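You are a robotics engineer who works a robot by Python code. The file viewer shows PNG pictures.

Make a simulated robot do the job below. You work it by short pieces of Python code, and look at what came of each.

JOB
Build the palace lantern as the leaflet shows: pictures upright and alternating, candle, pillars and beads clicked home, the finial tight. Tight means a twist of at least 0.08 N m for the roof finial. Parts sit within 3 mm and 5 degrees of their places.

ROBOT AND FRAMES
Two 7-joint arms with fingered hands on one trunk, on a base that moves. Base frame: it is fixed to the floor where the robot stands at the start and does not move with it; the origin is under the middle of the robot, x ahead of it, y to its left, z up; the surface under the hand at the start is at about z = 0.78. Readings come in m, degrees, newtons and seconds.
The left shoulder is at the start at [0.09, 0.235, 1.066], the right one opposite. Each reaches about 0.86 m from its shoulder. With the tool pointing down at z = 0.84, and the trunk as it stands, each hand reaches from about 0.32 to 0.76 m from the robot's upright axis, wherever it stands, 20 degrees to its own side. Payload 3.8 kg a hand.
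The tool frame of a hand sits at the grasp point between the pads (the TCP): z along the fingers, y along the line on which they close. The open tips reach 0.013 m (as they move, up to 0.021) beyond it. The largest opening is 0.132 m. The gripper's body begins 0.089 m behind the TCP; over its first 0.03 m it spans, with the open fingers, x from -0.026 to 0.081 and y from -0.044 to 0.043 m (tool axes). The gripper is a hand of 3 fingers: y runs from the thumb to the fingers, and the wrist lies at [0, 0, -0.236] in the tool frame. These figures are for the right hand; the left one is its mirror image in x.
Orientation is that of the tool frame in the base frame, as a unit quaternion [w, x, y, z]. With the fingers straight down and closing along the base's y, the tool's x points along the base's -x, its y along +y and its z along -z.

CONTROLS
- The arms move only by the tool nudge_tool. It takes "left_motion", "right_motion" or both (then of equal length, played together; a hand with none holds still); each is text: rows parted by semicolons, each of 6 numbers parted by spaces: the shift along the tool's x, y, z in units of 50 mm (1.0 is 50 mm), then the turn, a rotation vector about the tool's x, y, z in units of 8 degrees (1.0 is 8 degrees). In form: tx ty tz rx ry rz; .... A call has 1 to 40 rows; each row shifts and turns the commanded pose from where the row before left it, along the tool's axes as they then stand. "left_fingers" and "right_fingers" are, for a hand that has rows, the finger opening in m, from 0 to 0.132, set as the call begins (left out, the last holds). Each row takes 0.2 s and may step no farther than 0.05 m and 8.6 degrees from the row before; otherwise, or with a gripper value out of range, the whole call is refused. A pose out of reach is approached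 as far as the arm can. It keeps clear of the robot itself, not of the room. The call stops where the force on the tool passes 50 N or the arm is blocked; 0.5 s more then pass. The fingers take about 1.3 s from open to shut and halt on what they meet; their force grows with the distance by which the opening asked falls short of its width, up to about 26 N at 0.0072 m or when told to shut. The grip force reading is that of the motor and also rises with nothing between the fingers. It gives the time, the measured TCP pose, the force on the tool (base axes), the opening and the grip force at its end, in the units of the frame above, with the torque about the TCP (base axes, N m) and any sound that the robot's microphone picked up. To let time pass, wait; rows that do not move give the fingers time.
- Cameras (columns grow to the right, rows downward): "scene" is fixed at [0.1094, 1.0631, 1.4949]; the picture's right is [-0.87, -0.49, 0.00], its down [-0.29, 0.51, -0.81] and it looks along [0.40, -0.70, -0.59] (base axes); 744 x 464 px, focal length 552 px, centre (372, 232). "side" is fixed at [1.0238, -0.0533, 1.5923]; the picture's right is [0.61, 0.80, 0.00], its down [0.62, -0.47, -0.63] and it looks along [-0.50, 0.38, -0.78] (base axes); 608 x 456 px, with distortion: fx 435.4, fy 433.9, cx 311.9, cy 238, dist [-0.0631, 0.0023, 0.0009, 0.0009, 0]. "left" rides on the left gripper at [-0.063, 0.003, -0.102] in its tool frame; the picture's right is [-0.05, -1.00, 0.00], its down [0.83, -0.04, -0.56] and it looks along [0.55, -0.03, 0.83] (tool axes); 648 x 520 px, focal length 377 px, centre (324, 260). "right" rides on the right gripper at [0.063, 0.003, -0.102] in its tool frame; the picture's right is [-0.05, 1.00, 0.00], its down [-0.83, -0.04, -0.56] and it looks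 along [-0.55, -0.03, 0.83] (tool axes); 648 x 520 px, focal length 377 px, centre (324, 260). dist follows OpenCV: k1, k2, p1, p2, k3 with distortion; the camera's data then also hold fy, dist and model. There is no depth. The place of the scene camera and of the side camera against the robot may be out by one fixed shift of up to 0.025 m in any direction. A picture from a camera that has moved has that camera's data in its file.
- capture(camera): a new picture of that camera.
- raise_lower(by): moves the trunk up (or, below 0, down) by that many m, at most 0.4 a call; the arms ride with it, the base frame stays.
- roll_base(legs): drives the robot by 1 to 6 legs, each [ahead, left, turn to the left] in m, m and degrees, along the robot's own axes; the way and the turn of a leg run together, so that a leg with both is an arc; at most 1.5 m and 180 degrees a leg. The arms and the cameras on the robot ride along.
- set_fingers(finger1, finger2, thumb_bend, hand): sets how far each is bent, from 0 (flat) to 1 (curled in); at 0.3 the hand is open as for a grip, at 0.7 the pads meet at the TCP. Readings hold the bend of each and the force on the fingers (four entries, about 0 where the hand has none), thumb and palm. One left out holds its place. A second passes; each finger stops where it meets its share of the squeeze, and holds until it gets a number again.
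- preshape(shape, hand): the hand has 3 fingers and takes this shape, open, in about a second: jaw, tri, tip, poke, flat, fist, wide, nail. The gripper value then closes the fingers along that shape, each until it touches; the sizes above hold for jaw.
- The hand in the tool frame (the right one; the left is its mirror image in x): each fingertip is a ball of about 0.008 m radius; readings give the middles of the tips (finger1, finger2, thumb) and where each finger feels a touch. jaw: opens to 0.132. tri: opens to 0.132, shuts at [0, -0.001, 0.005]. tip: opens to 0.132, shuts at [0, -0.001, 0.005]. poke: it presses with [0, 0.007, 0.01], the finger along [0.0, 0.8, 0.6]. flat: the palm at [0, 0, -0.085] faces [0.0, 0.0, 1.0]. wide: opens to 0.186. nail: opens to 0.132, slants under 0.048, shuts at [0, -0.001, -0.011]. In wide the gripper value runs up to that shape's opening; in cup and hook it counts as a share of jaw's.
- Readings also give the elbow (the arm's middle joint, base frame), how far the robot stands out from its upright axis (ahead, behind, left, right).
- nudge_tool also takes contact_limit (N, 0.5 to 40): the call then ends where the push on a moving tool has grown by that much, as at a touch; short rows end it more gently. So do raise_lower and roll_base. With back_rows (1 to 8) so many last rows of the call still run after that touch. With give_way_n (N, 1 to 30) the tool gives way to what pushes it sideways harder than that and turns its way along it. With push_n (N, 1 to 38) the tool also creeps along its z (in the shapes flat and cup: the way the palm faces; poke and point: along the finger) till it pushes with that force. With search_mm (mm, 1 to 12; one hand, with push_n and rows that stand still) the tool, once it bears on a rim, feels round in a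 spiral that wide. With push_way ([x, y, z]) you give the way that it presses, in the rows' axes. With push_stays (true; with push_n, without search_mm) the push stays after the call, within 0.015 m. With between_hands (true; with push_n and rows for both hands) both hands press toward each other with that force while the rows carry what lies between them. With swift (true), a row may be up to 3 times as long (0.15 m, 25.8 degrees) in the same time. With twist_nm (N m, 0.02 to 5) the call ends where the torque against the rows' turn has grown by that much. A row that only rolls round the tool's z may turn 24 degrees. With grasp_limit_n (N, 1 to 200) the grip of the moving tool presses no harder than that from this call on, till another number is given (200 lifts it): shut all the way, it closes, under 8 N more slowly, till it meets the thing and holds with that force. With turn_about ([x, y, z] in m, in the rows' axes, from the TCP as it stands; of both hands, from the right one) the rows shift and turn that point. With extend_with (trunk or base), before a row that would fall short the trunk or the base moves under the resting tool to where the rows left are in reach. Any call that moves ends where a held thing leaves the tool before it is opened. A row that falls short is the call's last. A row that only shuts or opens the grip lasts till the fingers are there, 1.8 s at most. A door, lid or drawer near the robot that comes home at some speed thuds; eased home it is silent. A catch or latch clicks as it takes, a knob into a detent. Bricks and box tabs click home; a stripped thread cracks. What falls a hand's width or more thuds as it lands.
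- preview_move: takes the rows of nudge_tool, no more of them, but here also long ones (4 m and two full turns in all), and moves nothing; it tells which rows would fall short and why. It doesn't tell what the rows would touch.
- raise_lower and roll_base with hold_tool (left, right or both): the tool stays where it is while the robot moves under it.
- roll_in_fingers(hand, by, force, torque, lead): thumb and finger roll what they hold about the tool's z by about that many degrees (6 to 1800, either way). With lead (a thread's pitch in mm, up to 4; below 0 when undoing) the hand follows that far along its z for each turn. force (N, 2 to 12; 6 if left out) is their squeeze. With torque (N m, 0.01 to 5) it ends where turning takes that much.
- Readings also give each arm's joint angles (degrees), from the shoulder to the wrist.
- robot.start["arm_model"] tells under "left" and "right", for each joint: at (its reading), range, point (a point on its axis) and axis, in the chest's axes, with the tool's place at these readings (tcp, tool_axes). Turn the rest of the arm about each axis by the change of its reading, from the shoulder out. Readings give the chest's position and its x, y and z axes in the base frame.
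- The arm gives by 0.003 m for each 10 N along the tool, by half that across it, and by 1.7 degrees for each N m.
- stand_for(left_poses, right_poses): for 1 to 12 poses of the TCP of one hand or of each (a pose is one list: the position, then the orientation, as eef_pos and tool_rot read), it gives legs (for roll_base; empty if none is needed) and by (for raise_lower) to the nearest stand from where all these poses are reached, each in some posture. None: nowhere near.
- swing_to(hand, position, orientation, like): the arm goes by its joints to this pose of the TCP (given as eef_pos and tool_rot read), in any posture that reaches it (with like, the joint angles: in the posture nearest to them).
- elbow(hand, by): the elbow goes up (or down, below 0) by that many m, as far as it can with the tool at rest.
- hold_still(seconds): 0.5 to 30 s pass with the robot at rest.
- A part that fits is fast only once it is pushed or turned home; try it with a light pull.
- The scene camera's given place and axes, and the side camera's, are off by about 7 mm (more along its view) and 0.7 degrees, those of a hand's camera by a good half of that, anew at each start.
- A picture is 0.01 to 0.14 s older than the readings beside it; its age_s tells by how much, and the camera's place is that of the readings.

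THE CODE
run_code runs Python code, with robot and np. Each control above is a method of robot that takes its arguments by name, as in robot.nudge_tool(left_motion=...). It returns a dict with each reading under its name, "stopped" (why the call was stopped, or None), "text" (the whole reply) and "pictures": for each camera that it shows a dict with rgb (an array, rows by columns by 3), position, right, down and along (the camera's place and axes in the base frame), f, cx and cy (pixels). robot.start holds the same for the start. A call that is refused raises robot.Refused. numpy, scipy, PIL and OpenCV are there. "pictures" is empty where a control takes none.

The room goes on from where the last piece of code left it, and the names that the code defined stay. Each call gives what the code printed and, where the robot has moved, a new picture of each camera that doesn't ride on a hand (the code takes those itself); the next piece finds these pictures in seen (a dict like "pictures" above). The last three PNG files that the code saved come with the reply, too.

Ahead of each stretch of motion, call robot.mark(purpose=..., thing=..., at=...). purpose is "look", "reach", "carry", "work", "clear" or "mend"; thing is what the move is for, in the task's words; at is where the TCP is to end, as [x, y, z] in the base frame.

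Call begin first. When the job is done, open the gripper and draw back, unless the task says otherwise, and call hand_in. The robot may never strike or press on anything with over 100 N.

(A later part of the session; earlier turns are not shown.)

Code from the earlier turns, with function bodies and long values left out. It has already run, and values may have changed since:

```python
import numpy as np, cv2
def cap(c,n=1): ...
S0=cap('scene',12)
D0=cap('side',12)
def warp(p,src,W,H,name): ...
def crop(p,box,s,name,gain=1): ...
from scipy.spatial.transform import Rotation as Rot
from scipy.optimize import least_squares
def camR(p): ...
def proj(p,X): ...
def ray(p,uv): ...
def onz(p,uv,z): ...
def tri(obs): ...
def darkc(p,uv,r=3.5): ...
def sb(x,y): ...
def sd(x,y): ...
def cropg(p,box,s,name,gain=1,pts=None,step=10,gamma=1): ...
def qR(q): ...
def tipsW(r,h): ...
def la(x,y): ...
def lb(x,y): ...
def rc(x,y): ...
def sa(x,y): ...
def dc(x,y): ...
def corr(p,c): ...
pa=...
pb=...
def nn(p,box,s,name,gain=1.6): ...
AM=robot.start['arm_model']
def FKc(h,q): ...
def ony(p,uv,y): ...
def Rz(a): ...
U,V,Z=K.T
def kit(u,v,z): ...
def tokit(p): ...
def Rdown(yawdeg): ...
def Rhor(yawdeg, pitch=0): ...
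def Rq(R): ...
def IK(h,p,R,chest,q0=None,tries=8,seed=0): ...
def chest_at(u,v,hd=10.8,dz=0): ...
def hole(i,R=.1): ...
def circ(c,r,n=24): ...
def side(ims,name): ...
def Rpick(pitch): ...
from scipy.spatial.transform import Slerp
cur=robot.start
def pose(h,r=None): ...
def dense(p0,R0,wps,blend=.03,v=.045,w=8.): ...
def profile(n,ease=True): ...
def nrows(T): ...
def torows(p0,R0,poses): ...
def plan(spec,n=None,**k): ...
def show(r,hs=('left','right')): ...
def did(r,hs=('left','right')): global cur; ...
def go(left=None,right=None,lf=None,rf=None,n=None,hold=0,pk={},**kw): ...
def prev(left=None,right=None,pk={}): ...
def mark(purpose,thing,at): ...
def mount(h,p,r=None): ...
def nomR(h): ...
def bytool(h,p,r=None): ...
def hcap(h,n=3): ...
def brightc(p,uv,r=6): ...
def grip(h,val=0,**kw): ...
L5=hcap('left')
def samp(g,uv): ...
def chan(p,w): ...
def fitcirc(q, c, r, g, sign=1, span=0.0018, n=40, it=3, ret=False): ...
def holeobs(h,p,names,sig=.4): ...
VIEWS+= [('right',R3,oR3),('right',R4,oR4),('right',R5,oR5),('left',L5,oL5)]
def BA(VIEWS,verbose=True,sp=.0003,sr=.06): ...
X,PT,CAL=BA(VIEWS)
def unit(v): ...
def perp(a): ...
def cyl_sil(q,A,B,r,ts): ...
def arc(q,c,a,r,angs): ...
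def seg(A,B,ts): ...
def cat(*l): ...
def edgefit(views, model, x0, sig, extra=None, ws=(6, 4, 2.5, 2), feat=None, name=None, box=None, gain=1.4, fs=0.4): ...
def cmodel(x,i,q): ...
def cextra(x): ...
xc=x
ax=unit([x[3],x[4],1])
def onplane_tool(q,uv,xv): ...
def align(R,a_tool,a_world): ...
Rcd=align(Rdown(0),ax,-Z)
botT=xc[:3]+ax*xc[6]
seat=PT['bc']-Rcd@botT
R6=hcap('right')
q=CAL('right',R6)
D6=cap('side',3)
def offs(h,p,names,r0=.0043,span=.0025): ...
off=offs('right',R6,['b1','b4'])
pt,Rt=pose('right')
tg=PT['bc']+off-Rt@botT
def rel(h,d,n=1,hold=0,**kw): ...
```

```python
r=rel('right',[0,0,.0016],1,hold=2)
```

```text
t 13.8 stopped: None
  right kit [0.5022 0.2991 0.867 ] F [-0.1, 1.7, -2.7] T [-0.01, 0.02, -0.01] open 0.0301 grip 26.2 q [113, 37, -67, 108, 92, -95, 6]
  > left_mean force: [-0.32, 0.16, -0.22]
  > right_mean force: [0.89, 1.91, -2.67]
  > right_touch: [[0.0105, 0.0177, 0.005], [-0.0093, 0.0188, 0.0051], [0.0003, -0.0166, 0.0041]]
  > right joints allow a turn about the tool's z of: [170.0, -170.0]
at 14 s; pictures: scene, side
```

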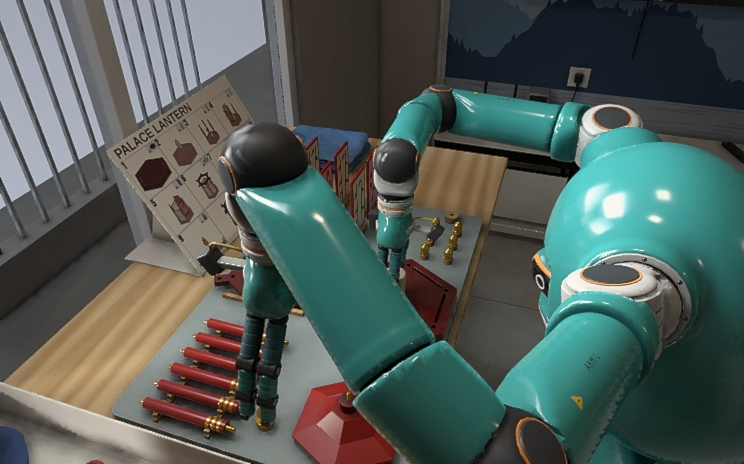

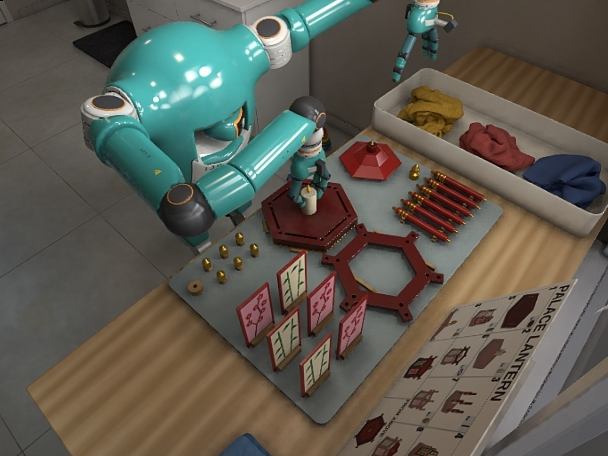

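```python
def profile(n,ease=True):
    w=np.ones(n)
    if n>=3: w[0]=.55; w[-1]=.3
    if n>=5: w[-2]=.7; w[-1]=.2
    return np.cumsum(w)/w.sum()
def nrows(T):
    n=max(1,int(np.ceil(T-1e-6)))
    while n>1 and np.diff(np.r_[0,profile(n)]).max()*T>1.05: n+=1
    return n
def go(left=None,right=None,lf=None,rf=None,n=None,hold=0,lead=0,pk={},**kw):
    spec={h:w for h,w in (('left',left),('right',right)) if w is not None}
    pl=plan(spec,n,**pk); a={}
    for h in pl: a[h+'_motion']='; '.join(['0 0 0 0 0 0']*lead+torows(*pose(h),pl[h])+['0 0 0 0 0 0']*hold)
    if lf is not None: a['left_fingers']=lf
    if rf is not None: a['right_fingers']=rf
    return did(robot.nudge_tool(**a,**kw),list(pl))
PIL_=[]
Sc=CAL('scene',S0); Dc=CAL('side',D0)
for a,b in zip(pa,pb):
    A,e1=tri([(Sc,sa(*a[0])),(Dc,dc(*a[1]))]); B,e2=tri([(Sc,sa(*b[0])),(Dc,dc(*b[1]))]); PIL_.append((A,B)); print(tokit(A),tokit(B))
PITCH=7
A,B=PIL_[0]; g=A+unit(B-A)*.100
wl=[(kit(.70,.50,.93),Rpick(PITCH*.7)),(g+[0,0,.05],Rpick(PITCH))]
pr,Rr=pose('right')
wr=[(pr+[0,0,.055],Rr,.03),(kit(.55,.2,1.0),Rdown(35)),(kit(.644,.096,1.02),Rdown(90))]
r=prev(left=wl,right=wr)
if 'every row is in reach' in r['text']:
    mark('clear','candle',wr[-1][0])
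    r=go(right=[(pr+[0,0,.055],Rr,.03)],rf=.06,lead=1)
    mark('reach','pillar',g)
    r=go(left=wl,right=wr[1:],lf=.024)
    L7=hcap('left'); q=CAL('left',L7)
    cropg(L7,(0,0,648,520),2,'a.png',1.3,proj(q,np.r_[np.array(PIL_).reshape(-1,3),tipsW(cur,'left'),[PT[k] for k in PT if k[0] in 'bre' and len(k)==2]]),step=50)
    print(r['left_fingertips'])
```

```text
[0.6446 0.454  0.8102] [0.8115 0.455  0.8099]
[0.6448 0.4892 0.81  ] [0.811  0.4913 0.8104]
[0.6451 0.5254 0.8104] [0.8113 0.5269 0.8101]
[0.6453 0.5612 0.8107] [0.8116 0.5627 0.8098]
[0.6446 0.5973 0.8102] [0.8121 0.5985 0.8098]
[0.6453 0.6332 0.8106] [0.8117 0.6346 0.8102]
15 rows every row is in reach
left fingertips at the last pose, as now bent (base frame): [[0.643, 0.659, 0.853], [0.62, 0.655, 0.856], [0.659, 0.511, 0.856]]
right fingertips at the last pose, as now bent (base frame): [[0.594, 0.198, 1.016], [0.59, 0.221, 1.016], [0.636, 0.218, 1.017]]
t 15.7 stopped: None
  right kit [0.5019 0.3003 0.925 ] F [-0.2, 0.3, -0.4] T [-0.02, 0.02, 0.02] open 0.06 grip 0.1 q [118, 38, -63, 106, 99, -99, 6]
  > right joints allow a turn about the tool's z of: [170.0, -170.0]
t 18.7 stopped: None
  left kit [0.745  0.4549 0.8597] F [0.2, 0.9, -0.3] T [0.03, 0.02, 0.0] open 0.0252 grip 0.1 q [114, 42, -71, 47, -87, 100, -60]
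  right kit [0.6451 0.0949 1.0173] F [0.4, 0.3, -0.2] T [-0.02, -0.04, 0.01] open 0.06 grip 0.0 q [127, 62, -70, 84, 105, -106, -127]
  > left joints allow a turn about the tool's z of: [110.0, -230.0]
  > right joints allow a turn about the tool's z of: [310.0, -40.0]
[[-0.0117, 0.0198, 0.0048], [0.0121, 0.02, 0.0052], [-0.0002, -0.0213, 0.0047]]
at 19 s; pictures: scene, side, a.png
```

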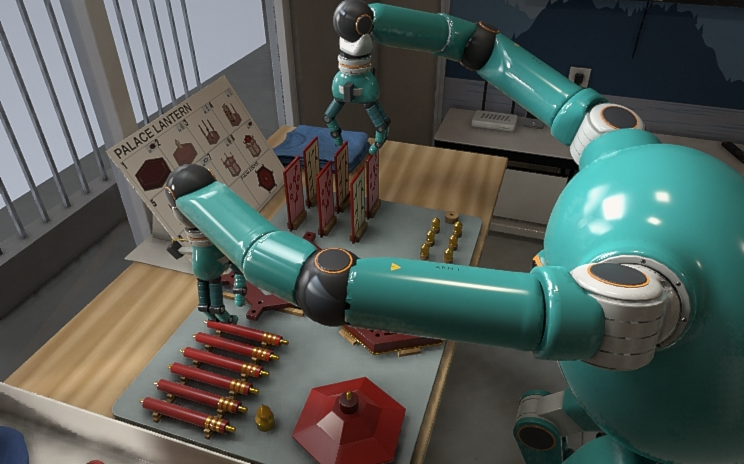

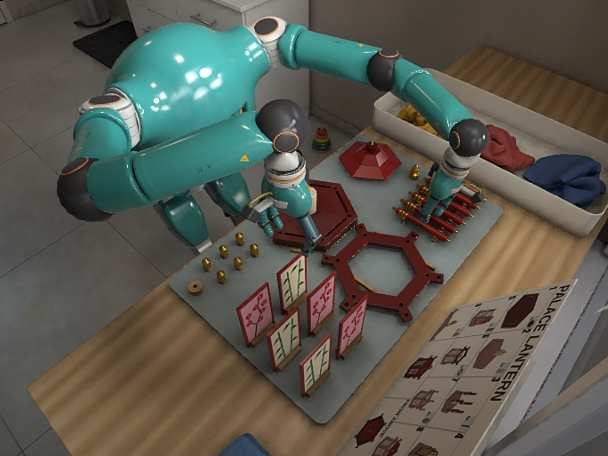

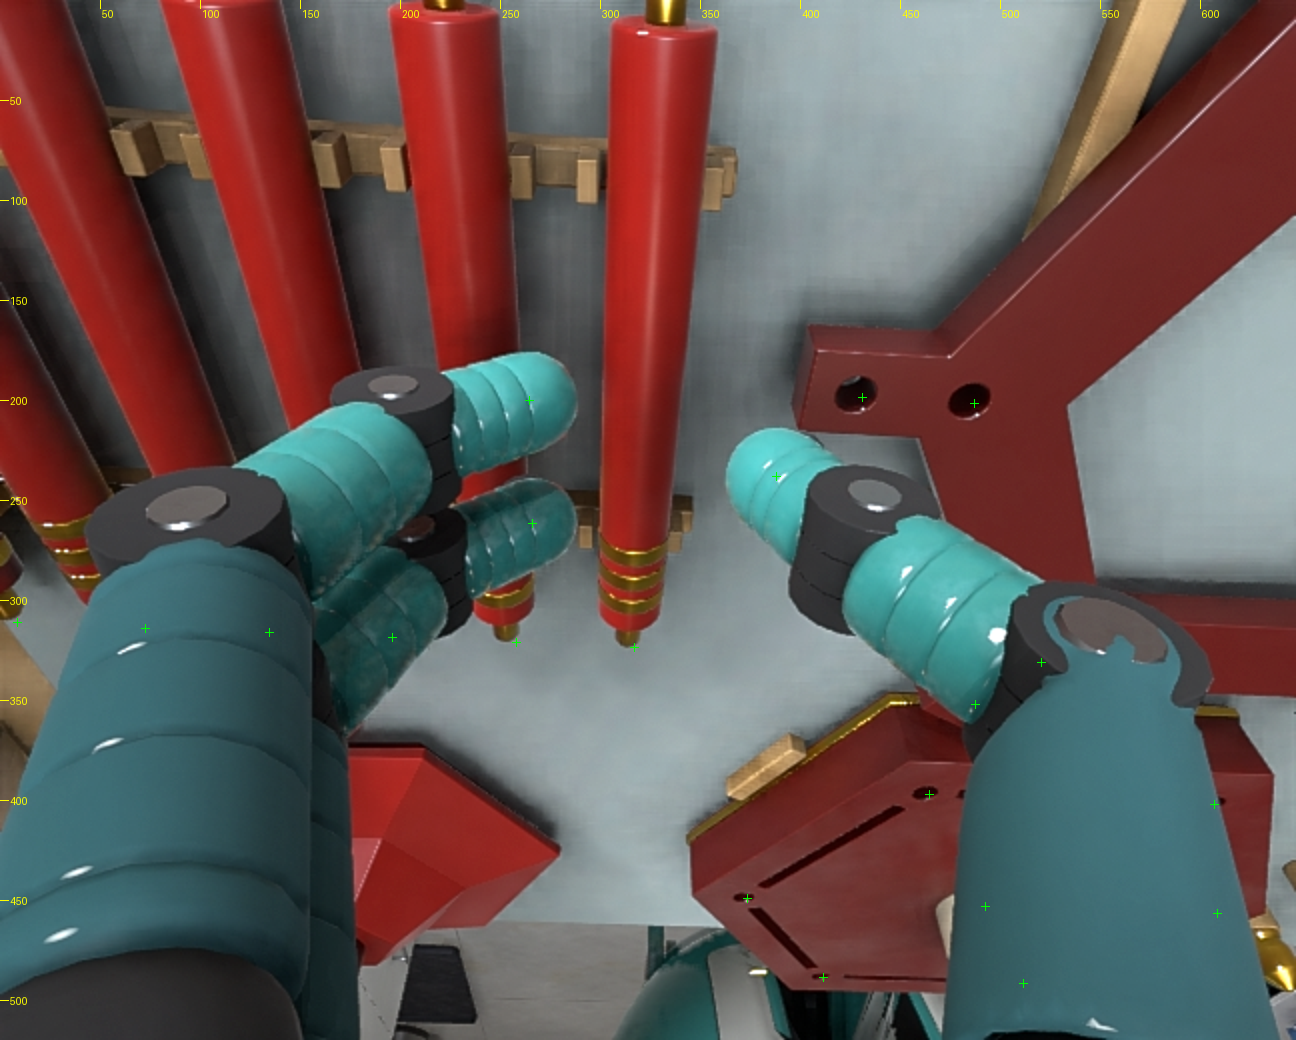

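```python
print(((L7['raw'][0]-L7['position'])*1e3).round(1))
oL7=holeobs('left',L7,['r1','e1','b0','b1'])
oR6=holeobs('right',R6,['b1','b4','r2','r3','e2','e3','r1','r4'])
VIEWS+=[('left',L7,oL7),('right',R6,oR6)]
X,PT,CAL=BA(VIEWS,sp=.0004)
q=CAL('left',L7); Sc=CAL('scene',S0); Dc=CAL('side',D0)
def pmodel(x,i,q):
    out=[]
    for k in range(2):
        A=kit(x[0],x[4+2*k],x[2]); B=kit(x[1],x[5+2*k],x[2]); a=unit(B-A); r=x[3]
        if i==0:
            out.append(cyl_sil(q,A,B,r,np.r_[np.linspace(.3,.7,8),.9,.95] if k==0 else [.6,.65,.7,.9,.95]))
            out.append(arc(q,B,a,r,np.linspace(-50,50,5))); out.append(arc(q,A,a,r,np.linspace(-50,50,5)))
        else: out.append(cyl_sil(q,A,B,r,[.3,.4,.5,.6,.7,.92]))
    return cat(*out)
x,sd_,e=edgefit([q,Sc,Dc],pmodel,[.658,.798,.81,.0088,.4545,.4555,.490,.491],[.003,.003,.001,.001,.002,.002,.002,.002],name='a.png',ws=(4,3,2,1.5))
print(x,sd_,e); xp=x
for n,uv,xv in [('f1 dist',(196,192),-.021),('f1 mid',(93,252),-.0235),('th dist',(437,247),-.0095),('th mid',(556,314),-.0115)]: print(n,onplane_tool(q,uv,xv))
for n,uv in [('post',(294,80)),('post',(294,101)),('post',(356,104))]: print(n,tokit(onz(q,uv,.808)))
```

```text
[-1.4  0.3 -0.1]
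r1 [0.4 1.6 0. ] 4.25 0.08
e1 [0.2 1.6 0. ] 4.29 0.1
b0 [0.8 2.  0. ] 3.83 0.22
b1 [1. 2. 0.] 4.08 0.17
b1 [1.  1.3 0. ] 4.05 0.07
b4 [0.6 1.5 0. ] 3.99 0.09
r2 [0.4 0.7 0. ] 3.41 0.13
r3 [-0.2  1.   0. ] 3.47 0.17
e2 [0.5 0.8 0. ] 3.6 0.08
e3 [0.1 1.3 0. ] 3.56 0.13
r1 [-0.2 -0.   0. ] 3.13 0.2
r4 [-1.4  1.1  0. ] 3.2 0.14
0 scene {'A1': (-0.8, 0.9)} rms 0.26 [-0. -0.  0.] [-0.  0. -0.]
1 side {'A1': (1.0, -0.7)} rms 0.26 [-0. -0. -0.] [-0.  0. -0.]
2 left {'A2': (-0.2, 1.7)} rms 0.47 [-0.13  0.34  0.01] [-0.   -0.04  0.02]
3 right {'flame': (0.7, 0.9)} rms 0.25 [-0.07 -0.1   0.11] [ 0.02 -0.01  0.02]
4 right {} rms 0.12 [0.46 0.1  0.28] [-0.04  0.02  0.04]
5 right {'B2': (-0.7, -1.6)} rms 0.75 [ 0.04 -0.51 -0.58] [-0.01 -0.05 -0.04]
6 right {} rms 0.09 [ 0.    0.53 -0.06] [ 0.02  0.05 -0.  ]
7 right {} rms 0.16 [0.21 0.35 0.07] [0.03 0.01 0.03]
8 left {'stud': (0.9, -0.3)} rms 0.33 [ 0.17  0.07 -0.09] [ 0.02 -0.   -0.03]
9 left {} rms 0.17 [ 0.01 -0.39  0.13] [-0.02  0.04 -0.  ]
10 right {} rms 0.18 [-0.68 -0.58  0.24] [-0.02 -0.02 -0.06]
scene [ 3.6 -2.7 -5. ] [0.21 0.04 0.32]
side [3.6 1.5 3.7] [ 0.2  -0.11  0.21]
left [-0.2  1.7 -2.5] [ 0.03 -0.04 -0.25]
right [-3.3 -1.5 -3.4] [-0.1  -0.41 -0.08]
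shift [-0.0056  0.0068  0.0185] base [0.4354 0.3899 0.8216] 40.67 0.0999 ring [0.6695 0.4166 0.8134] 40.66 0.1249
[0.6607 0.7992 0.8093 0.0087 0.4564 0.4555 0.4915 0.4916] [0.0004 0.0004 0.0003 0.0001 0.0002 0.0001 0.0003 0.0002] 0.23536884137650935
f1 dist [-0.021   0.0349 -0.0128]
f1 mid [-0.0235  0.0436 -0.0469]
th dist [-0.0095 -0.031  -0.0156]
th mid [-0.0115 -0.049  -0.0443]
post [0.7794 0.4682 0.808 ]
post [0.7719 0.4682 0.808 ]
post [0.7721 0.4445 0.808 ]
at 19 s; pictures: a.png
```

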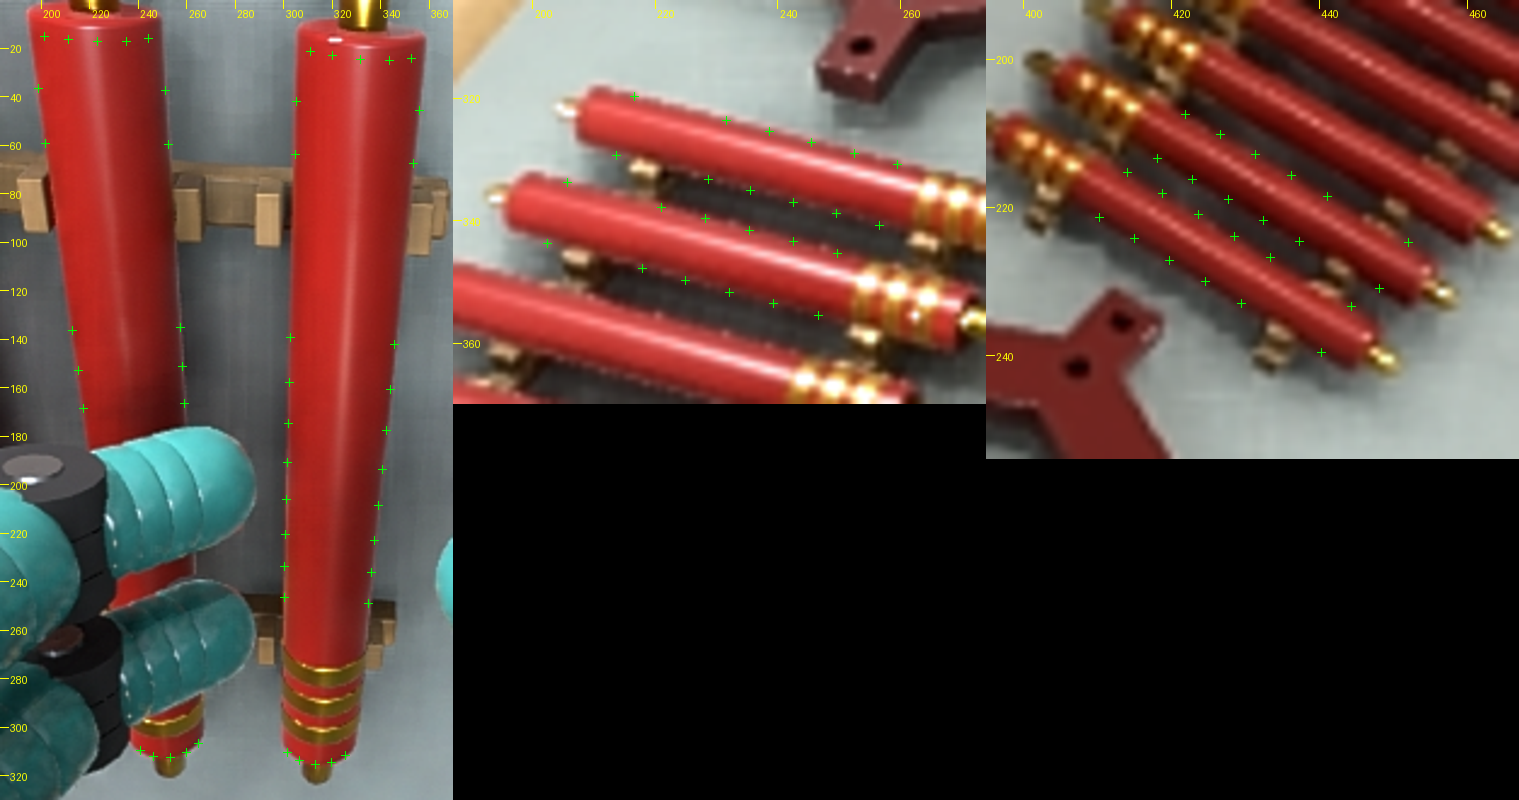

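```python
print('ear',tokit(onz(q,(409,176),.8134)),tokit(onz(q,(402,215),.8134)),tokit(onz(q,(475,179),.8134)))
def Rgr(roll,pitch=None,yaw=0): return Rz(np.radians(yaw))@Rot.from_rotvec(U*np.radians(roll)).as_matrix()@Rpick(PITCH if pitch is None else pitch)
Rg=Rgr(15,yaw=-.2); print(tokit(Rg[:,2]))
g=kit(.750,.4558,.8093); tg=g-Rg@np.array([0,-.0005,.006])
mark('reach','pillar',tg)
r=go(left=[(tg-Rg[:,2]*.019,Rg,.02)],lf=.021,pk=dict(w=6))
L8=hcap('left'); q=CAL('left',L8); print(r['left_fingertips'],(pose('left')[0]-tg)@Rg)
def pmodel2(x,i,q):
    out=[]
    for k in range(2):
        A=kit(.6595,x[2*k],x[4]); B=kit(.7995,x[1+2*k],x[4])
        out.append(cyl_sil(q,A,B,.0088,np.r_[np.linspace(.25,.75,10),.88,.92,.96] if k==0 else [.88,.92,.96]))
    return cat(*out)
x,sd_,e=edgefit([q],pmodel2,[.4564,.4555,.4915,.4916,.8093],[.002,.002,.002,.002,.0005],ws=(6,4,2,1.5),feat=lambda q:chan(q,[1,-.5,-.5])); print(x,sd_,e)
cropg(L8,(0,0,648,520),2,'a.png',1.3,proj(q,np.r_[pmodel2(x,0,q)[0],tipsW(cur,'left'),[PT[k] for k in PT if k[0] in 'bre' and len(k)==2]]),step=50)
```

```text
ear [0.746  0.4197 0.8134] [0.7265 0.4189 0.8134] [0.7462 0.3917 0.8134]
[-0.121   0.2573 -0.9587]
t 19.9 stopped: None
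  left kit [0.7521 0.4497 0.8346] F [-0.2, -0.7, 0.5] T [0.01, 0.02, 0.01] open 0.0222 grip 0.0 q [116, 32, -79, 37, -95, 102, -60]
  > left joints allow a turn about the tool's z of: [110.0, -230.0]
[[-0.0121, 0.018, 0.0048], [0.0126, 0.0174, 0.004], [0.0, -0.02, 0.0037]] [ 0.0011  0.0002 -0.0201]
[0.4558 0.4552 0.4918 0.4913 0.8093] [0.0002 0.0001 0.0021 0.0003 0.0005] 0.09403624101865768
at 20 s; pictures: scene, side, a.png
```

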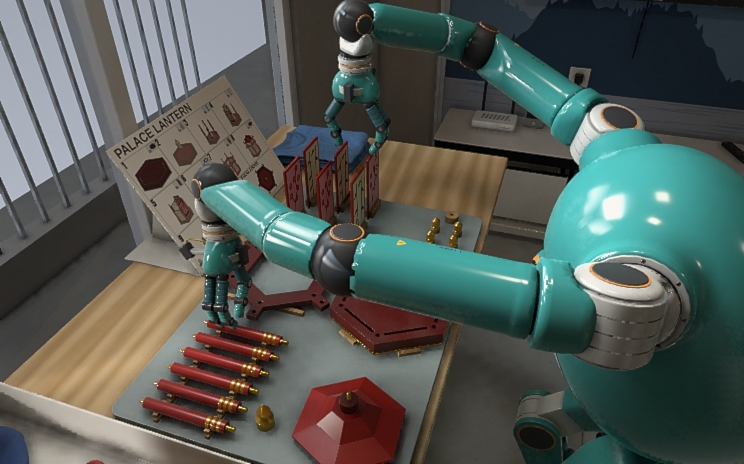

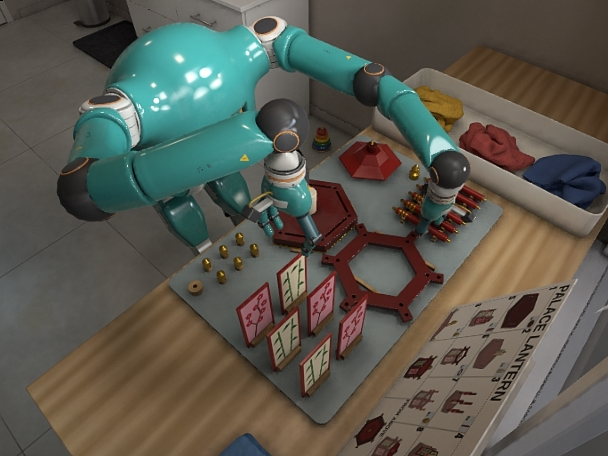

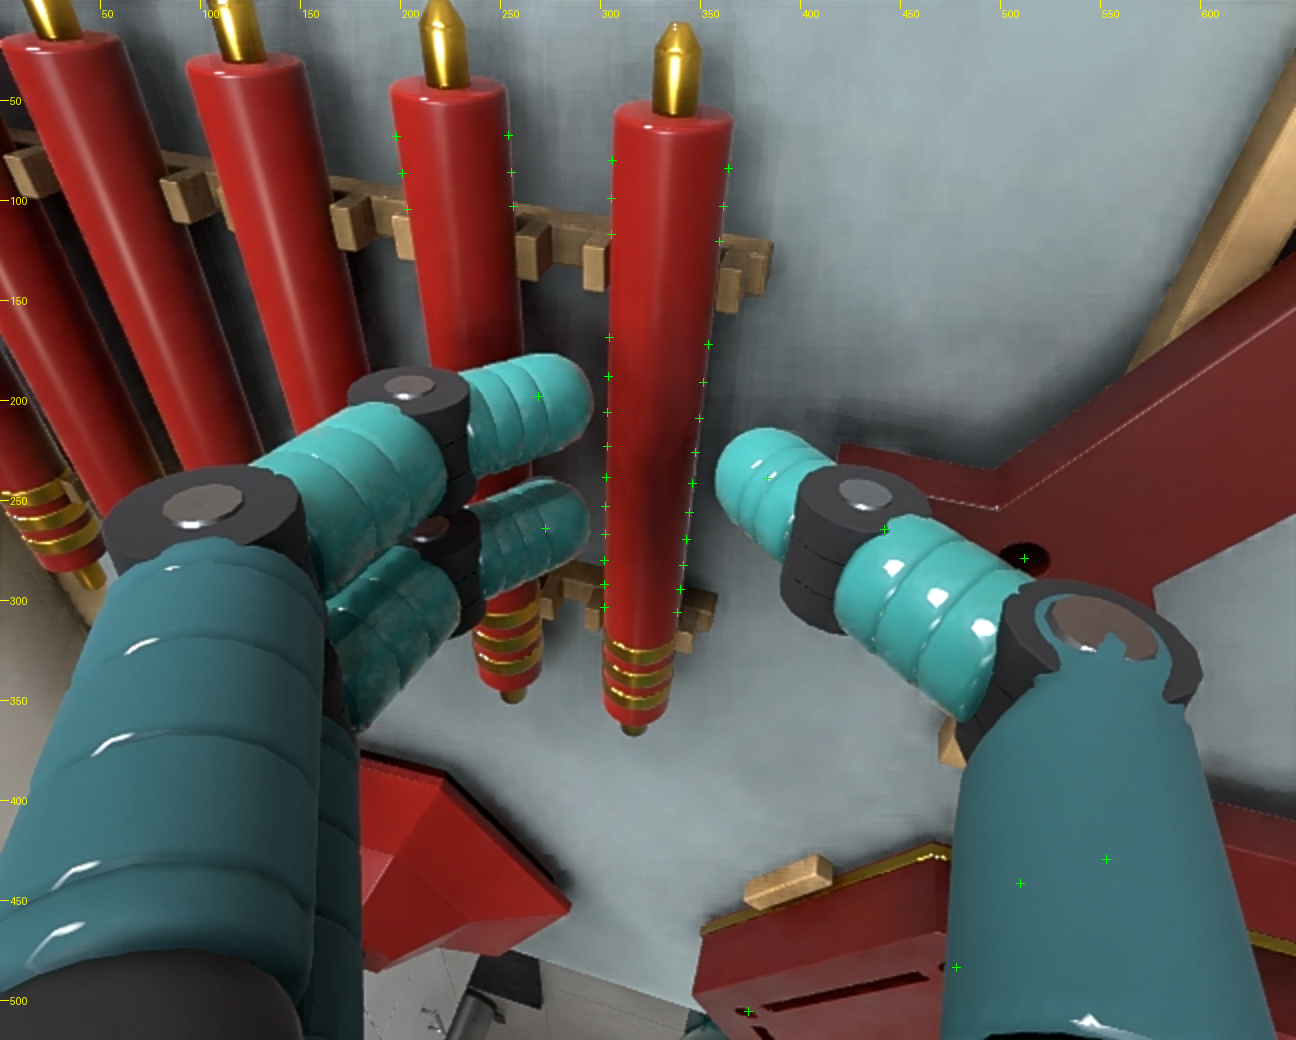

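```python
g=kit(.750,.4554,.8093); tg=g-Rg@np.array([0,-.001,.0055])
r=go(left=[(tg,Rg,.006)],contact_limit=3)
print((pose('left')[0]-tg)@Rg,r['left_finger forces'])
if r['stopped'] is None:
    r=grip('left',0); print(r['left_fingertips'],r['left_finger forces'])
L9=hcap('left'); q=CAL('left',L9)
cropg(L9,(0,0,648,520),2,'a.png',1.3,proj(q,np.r_[pmodel2(x,0,q)[0],tipsW(cur,'left')]),step=50)
```

```text
t 21.5 stopped: None
  left kit [0.7514 0.4543 0.8143] F [-0.5, -0.1, -0.1] T [0.0, -0.01, -0.01] open 0.0222 grip 0.0 q [115, 32, -80, 37, -96, 100, -60]
  > left joints allow a turn about the tool's z of: [110.0, -230.0]
[-0.0008 -0.0007  0.0003] [0.0, 0.0, 0.1, 0.0, 0.0, 0.1]
t 22.6 stopped: None
  left kit [0.7515 0.4545 0.8146] F [0.1, 0.2, 0.8] T [0.02, 0.0, -0.01] open 0.0154 grip 26.2 q [115, 32, -80, 37, -96, 100, -60]
  > left_mean force: [-0.09, -0.09, -0.11]
  > left_touch: [[-0.0117, 0.0092, 0.0041], [0.0111, 0.0096, 0.0044], [-0.0002, -0.0088, 0.0028]]
  > right_mean force: [0.18, -0.1, -0.07]
  > left joints allow a turn about the tool's z of: [110.0, -230.0]
[[-0.0114, 0.014, 0.0052], [0.012, 0.0145, 0.0057], [0.0005, -0.0154, 0.003]] [12.2, 12.1, 0.0, 0.0, 24.3, 0.0]
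at 23 s; pictures: scene, side, a.png
```

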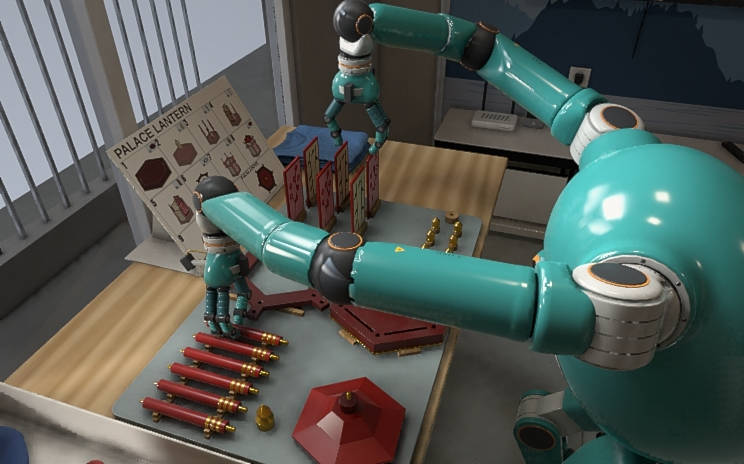

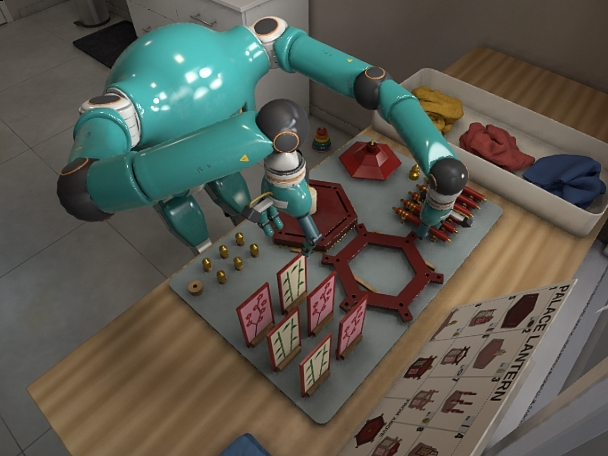

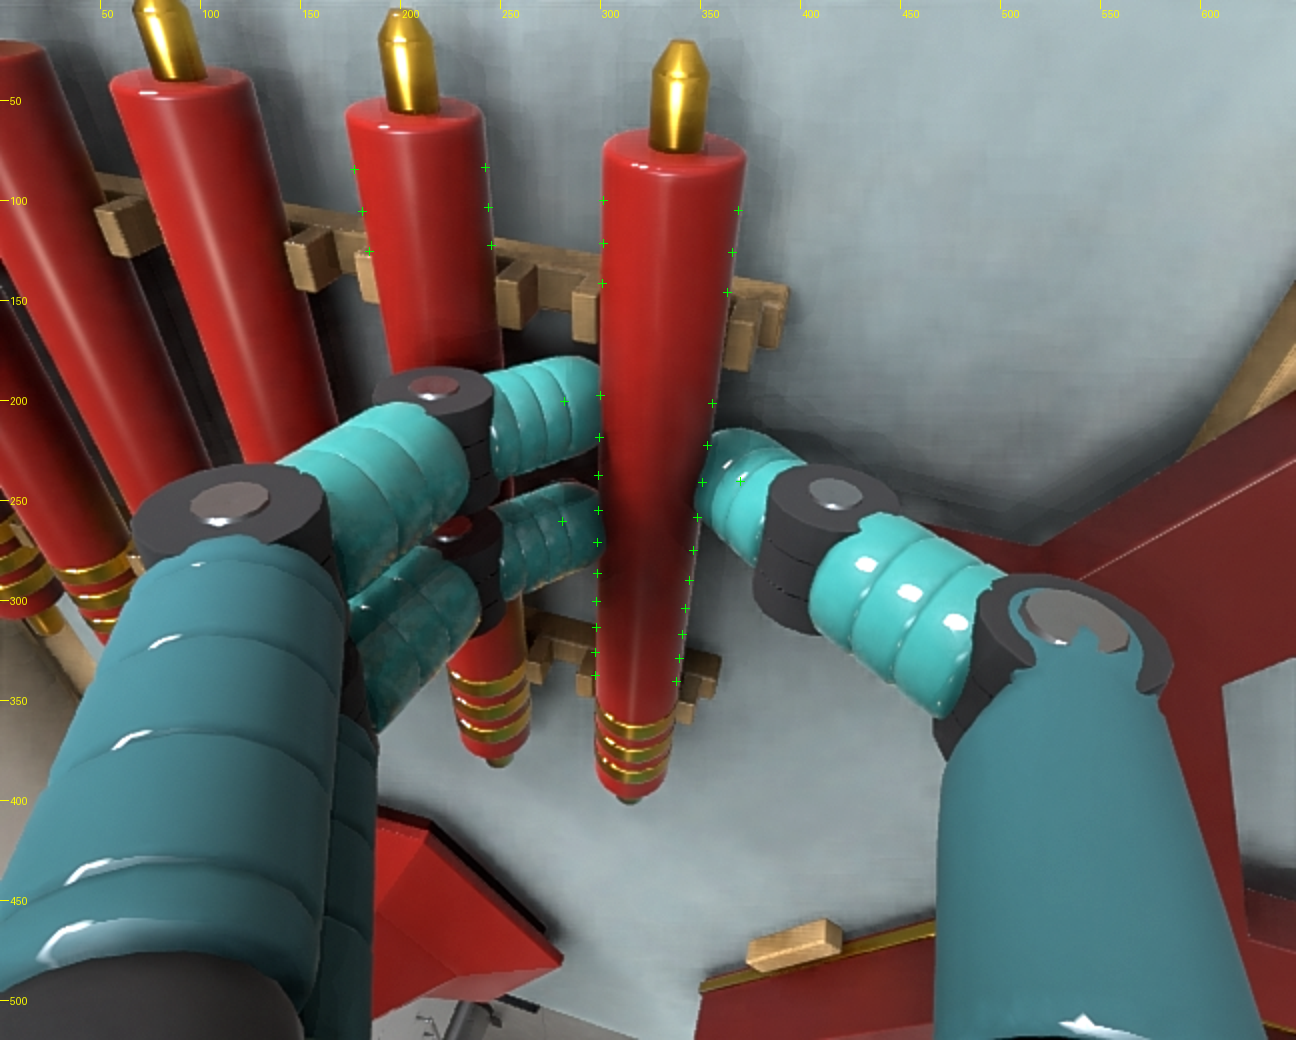

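```python
red=lambda q:np.dstack([chan(q,[1,-.5,-.5]),chan(q,[.2,.2,.2])])
def pil_tool(x):  # x: foot shoulder (3), direction y,z slopes; returns shoulder point and unit vector foot->top in tool frame
    return x[:3],unit([-1,x[3],x[4]])
PL=.140; PR=.0088
def pilmodel(x,i,q):
    pt,Rt=q['tool']; f,a=pil_tool(x); A=pt+Rt@f; a=Rt@a; B=A+a*PL
    return cat(cyl_sil(q,A,B,PR,np.r_[np.linspace(.22,.4,5),np.linspace(.8,.97,7)]),cyl_sil(q,A,B,PR,[.015,.03]),arc(q,A+a*.0005,a,PR-.0003,[-70,-55,-40,40,55,70]),
       arc(q,B-a*.0003,a,PR-.0005,[105,120,135,225,240,255]),cyl_sil(q,B,B+a*.009,.0034,[.3,.55,.8]))
pt,Rt=L9['tool']; A=kit(.6595,.4558,.8093); a=Rt.T@unit(kit(.14,-.0006,0)); x0=np.r_[Rt.T@(A-pt),a[1]/-a[0],a[2]/-a[0]]; print(x0)
def zfix(x):
    f,a=pil_tool(x); A=pt+Rt@f; B=A+Rt@a*PL; return np.r_[A[2]-.8093,B[2]-.8093]/.0001
x,sd_,e=edgefit([CAL('left',L9)],pilmodel,x0,[.002,.002,.002,.02,.02],zfix,feat=red,name='a.png',ws=(8,5,3,2)); print(x,sd_,e); xref=x.copy()
x2,sd_,e=edgefit([CAL('left',L9)],pilmodel,x,[.002,.002,.002,.02,.02],feat=red,ws=(3,2)); print('free',x2,sd_,e)
def chest(r=None): r=r or cur; return np.array(r['chest position']),np.array(r['chest axes']).T
def simpath(h,poses,q0=None):
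    cp,ca=chest(); q=np.array(q0 if q0 is not None else cur[h+'_joint angles'],float); lo,hi=np.array(AM[h]['range']).T; out=[]
    for p,R in poses:
        pc=ca.T@(p-cp); Rc_=ca.T@R; qp=q.copy()
        def f(q):
            a,B,_,_=FKc(h,q); m=np.minimum(q-lo,hi-q)
            return np.r_[(a-pc)*1000,Rot.from_matrix(B@Rc_.T).as_rotvec()*300,np.clip(20-m,0,None)*.02,(q-qp)*.01]
        r=least_squares(f,np.clip(q,lo+.1,hi-.1),bounds=(lo,hi),max_nfev=30); q=r.x
        out.append((q.copy(),np.linalg.norm(r.fun[:6]),cp+FKc(h,q)[2]@ca.T))
    return out
def pil_target(x,i,yaw,off=0):
    f,a=pil_tool(x); R=align(Rhor(yaw,PITCH),a,Z); return PT[f'b{i}']+off-R@f,R
seat,Ri=pil_target(xref,4,-66); print(tokit(seat))
pt,Rt=pose('left')
def mid(Ra,Rb,s): return Slerp([0,1],Rot.from_matrix([Ra,Rb]))(s).as_matrix()
wl=[(pt-Rt[:,2]*.03,Rt,.025),(kit(.70,.40,.93),mid(Rt,Ri,.3)),(kit(.57,.24,.975),mid(Rt,Ri,.85)),(seat+[0,0,.05],Ri),(seat+[0,0,.021],Ri,.02)]
r=prev(left=wl)
pl=plan({'left':wl})['left']; f,a=pil_tool(xref)
for (p,R),(q_,e,P_) in zip(pl,simpath('left',pl)): print(q_.round(0),round(e,1),'elbow',tokit(P_[3]).round(2),'wrist',tokit(P_[5]).round(2),'foot',tokit(p+R@(f-a*.013)).round(3))
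```

```text
[ 0.0907 -0.0004  0.0165 -0.002  -0.1223]
[ 0.089  -0.0008  0.0161  0.0013 -0.1214] [0.0001 0.0001 0.0001 0.0011 0.0006] 0.2771632239221974
free [ 0.0887 -0.0008  0.0142  0.0025 -0.1222] [0.0001 0.0001 0.0002 0.0008 0.0041] 0.15363780845650965
[0.499  0.2066 0.9118]
18 rows every row is in reach
left fingertips at the last pose, as now bent (base frame): [[0.468, 0.297, 0.943], [0.466, 0.3, 0.919], [0.442, 0.283, 0.931]]
[117.  32. -83.  36. -92. 100. -60.] 0.0 elbow [0.51 0.51 1.07] wrist [0.78 0.39 1.05] foot [0.65  0.452 0.823]
[119.  36. -84.  46. -89.  99. -56.] 0.0 elbow [0.51 0.53 1.09] wrist [0.77 0.39 1.08] foot [0.647 0.446 0.842]
[120.  45. -81.  64. -89.  94. -50.] 0.0 elbow [0.5  0.58 1.11] wrist [0.73 0.39 1.11] foot [0.636 0.442 0.853]
[120.  52. -78.  77. -90.  90. -47.] 0.0 elbow [0.49 0.62 1.12] wrist [0.69 0.4  1.13] foot [0.626 0.437 0.864]
[119.  58. -75.  88. -91.  85. -46.] 0.0 elbow [0.47 0.65 1.12] wrist [0.66 0.41 1.14] foot [0.617 0.43  0.874]
[118.  63. -73.  97. -92.  80. -45.] 0.0 elbow [0.46 0.67 1.12] wrist [0.62 0.42 1.15] foot [0.609 0.42  0.881]
[116.  66. -71. 106. -95.  74. -42.] 0.0 elbow [0.45 0.69 1.12] wrist [0.59 0.43 1.15] foot [0.599 0.402 0.878]
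[114.  69. -69. 114. -99.  68. -40.] 0.0 elbow [0.44 0.7  1.12] wrist [0.56 0.43 1.14] foot [0.59  0.382 0.874]
[ 112.   71.  -67.  120. -104.   61.  -38.] 0.0 elbow [0.43 0.71 1.11] wrist [0.53 0.43 1.13] foot [0.582 0.36  0.872]
[ 109.   72.  -65.  126. -111.   55.  -36.] 0.0 elbow [0.43 0.72 1.1 ] wrist [0.51 0.43 1.12] foot [0.575 0.338 0.87 ]
[ 105.   72.  -63.  131. -119.   50.  -33.] 0.0 elbow [0.42 0.73 1.09] wrist [0.49 0.43 1.1 ] foot [0.568 0.313 0.87 ]
[ 100.   71.  -61.  134. -128.   46.  -31.] 0.0 elbow [0.42 0.73 1.07] wrist [0.47 0.43 1.08] foot [0.561 0.288 0.871]
[  94.   69.  -58.  137. -138.   42.  -30.] 0.0 elbow [0.42 0.73 1.04] wrist [0.46 0.43 1.07] foot [0.554 0.262 0.872]
[  84.   65.  -53.  140. -148.   41.  -32.] 0.0 elbow [0.42 0.72 1.  ] wrist [0.44 0.43 1.04] foot [0.537 0.237 0.869]
[  70.   56.  -45.  143. -153.   40.  -43.] 0.0 elbow [0.4  0.71 0.92] wrist [0.41 0.42 1.01] foot [0.513 0.214 0.862]
[  60.   49.  -40.  143. -152.   38.  -56.] 0.0 elbow [0.37 0.7  0.87] wrist [0.4  0.42 0.98] foot [0.501 0.202 0.848]
[  55.   46.  -38.  142. -150.   39.  -64.] 0.0 elbow [0.35 0.69 0.84] wrist [0.4  0.42 0.97] foot [0.501 0.202 0.834]
[  53.   43.  -36.  141. -147.   40.  -69.] 0.0 elbow [0.34 0.68 0.83] wrist [0.4  0.42 0.96] foot [0.501 0.202 0.83 ]
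at 23 s; pictures: scene, side, a.png
```

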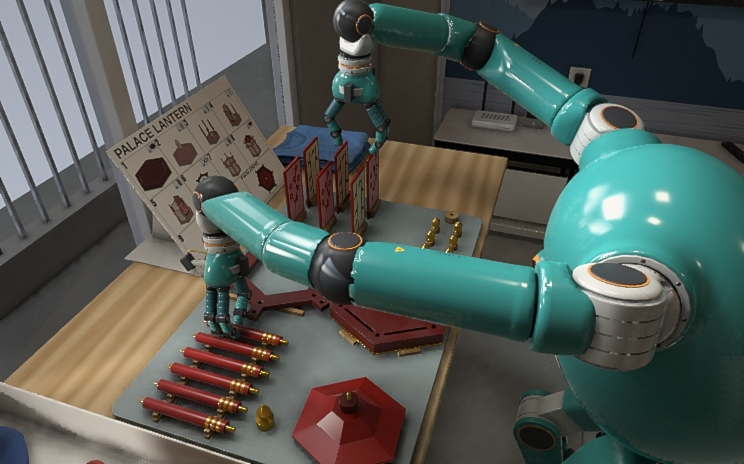

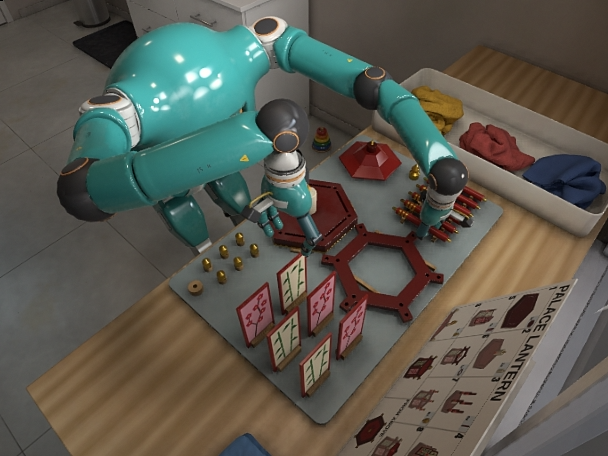

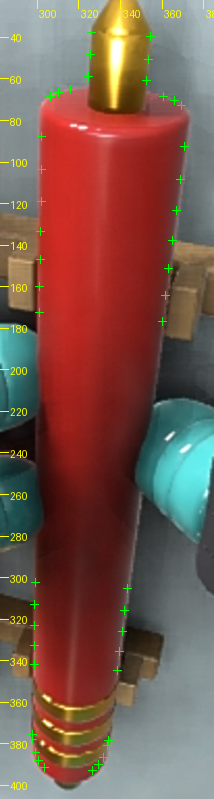

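```python
qs=[CAL('left',L) for L in (L7,L8,L9)]
def pm3(x,i,q):
    A=kit(x[0],x[2]+x[6+i],x[4]); B=kit(x[1],x[3]+x[6+i],x[4]); a=unit(B-A); r=x[5]
    o=[cyl_sil(q,A,B,r,np.r_[np.linspace(.22,.4,5),np.linspace(.8,.97,7),.015,.03]),arc(q,A+a*.0005,a,r-.0003,[-70,-55,-40,40,55,70])]
    if i>0: o.append(arc(q,B-a*.0003,a,r-.0005,[105,120,135,225,240,255]))
    return cat(*o)
x,sd_,e=edgefit(qs,pm3,[.661,.7995,.4558,.4552,.8093,.009,0,0,0],[.003,.003,.001,.001,.001,.001,.0005,.0005,.0005],feat=red,ws=(5,3,2)); print(x,sd_,e)
q5=CAL('left',L5)
print('tray rim corner',[(tokit(a).round(3),b) for a,b in [tri([(q5,(281,248)),(Dc,(375,106))])]])
for uv in [(283,10),(283,200),(200,254)]: print(tokit(onz(q5,uv,.86)).round(3))
for uv in [(0,382),(150,435),(376,108)]: print(tokit(onz(Sc if uv[1]>200 else Dc,uv,.86)).round(3))
cropg(D0,(350,50,608,250),5,'a.png',1.3,step=20)
```

```text
[ 0.6621  0.8016  0.4552  0.4551  0.8114  0.0087  0.0007 -0.0003 -0.0003] [0.001  0.0002 0.0007 0.0007 0.0008 0.0001 0.0007 0.0007 0.0007] 0.23363678520724557
tray rim corner [(array([0.394, 0.708, 0.867]), [array([-0.14, -1.69]), array([-0.37, -0.38])])]
[0.575 0.705 0.86 ]
[0.437 0.706 0.86 ]
[0.377 0.786 0.86 ]
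[0.994 0.701 0.86 ]
[0.726 0.706 0.86 ]
[0.399 0.709 0.86 ]
at 23 s; pictures: a.png
```

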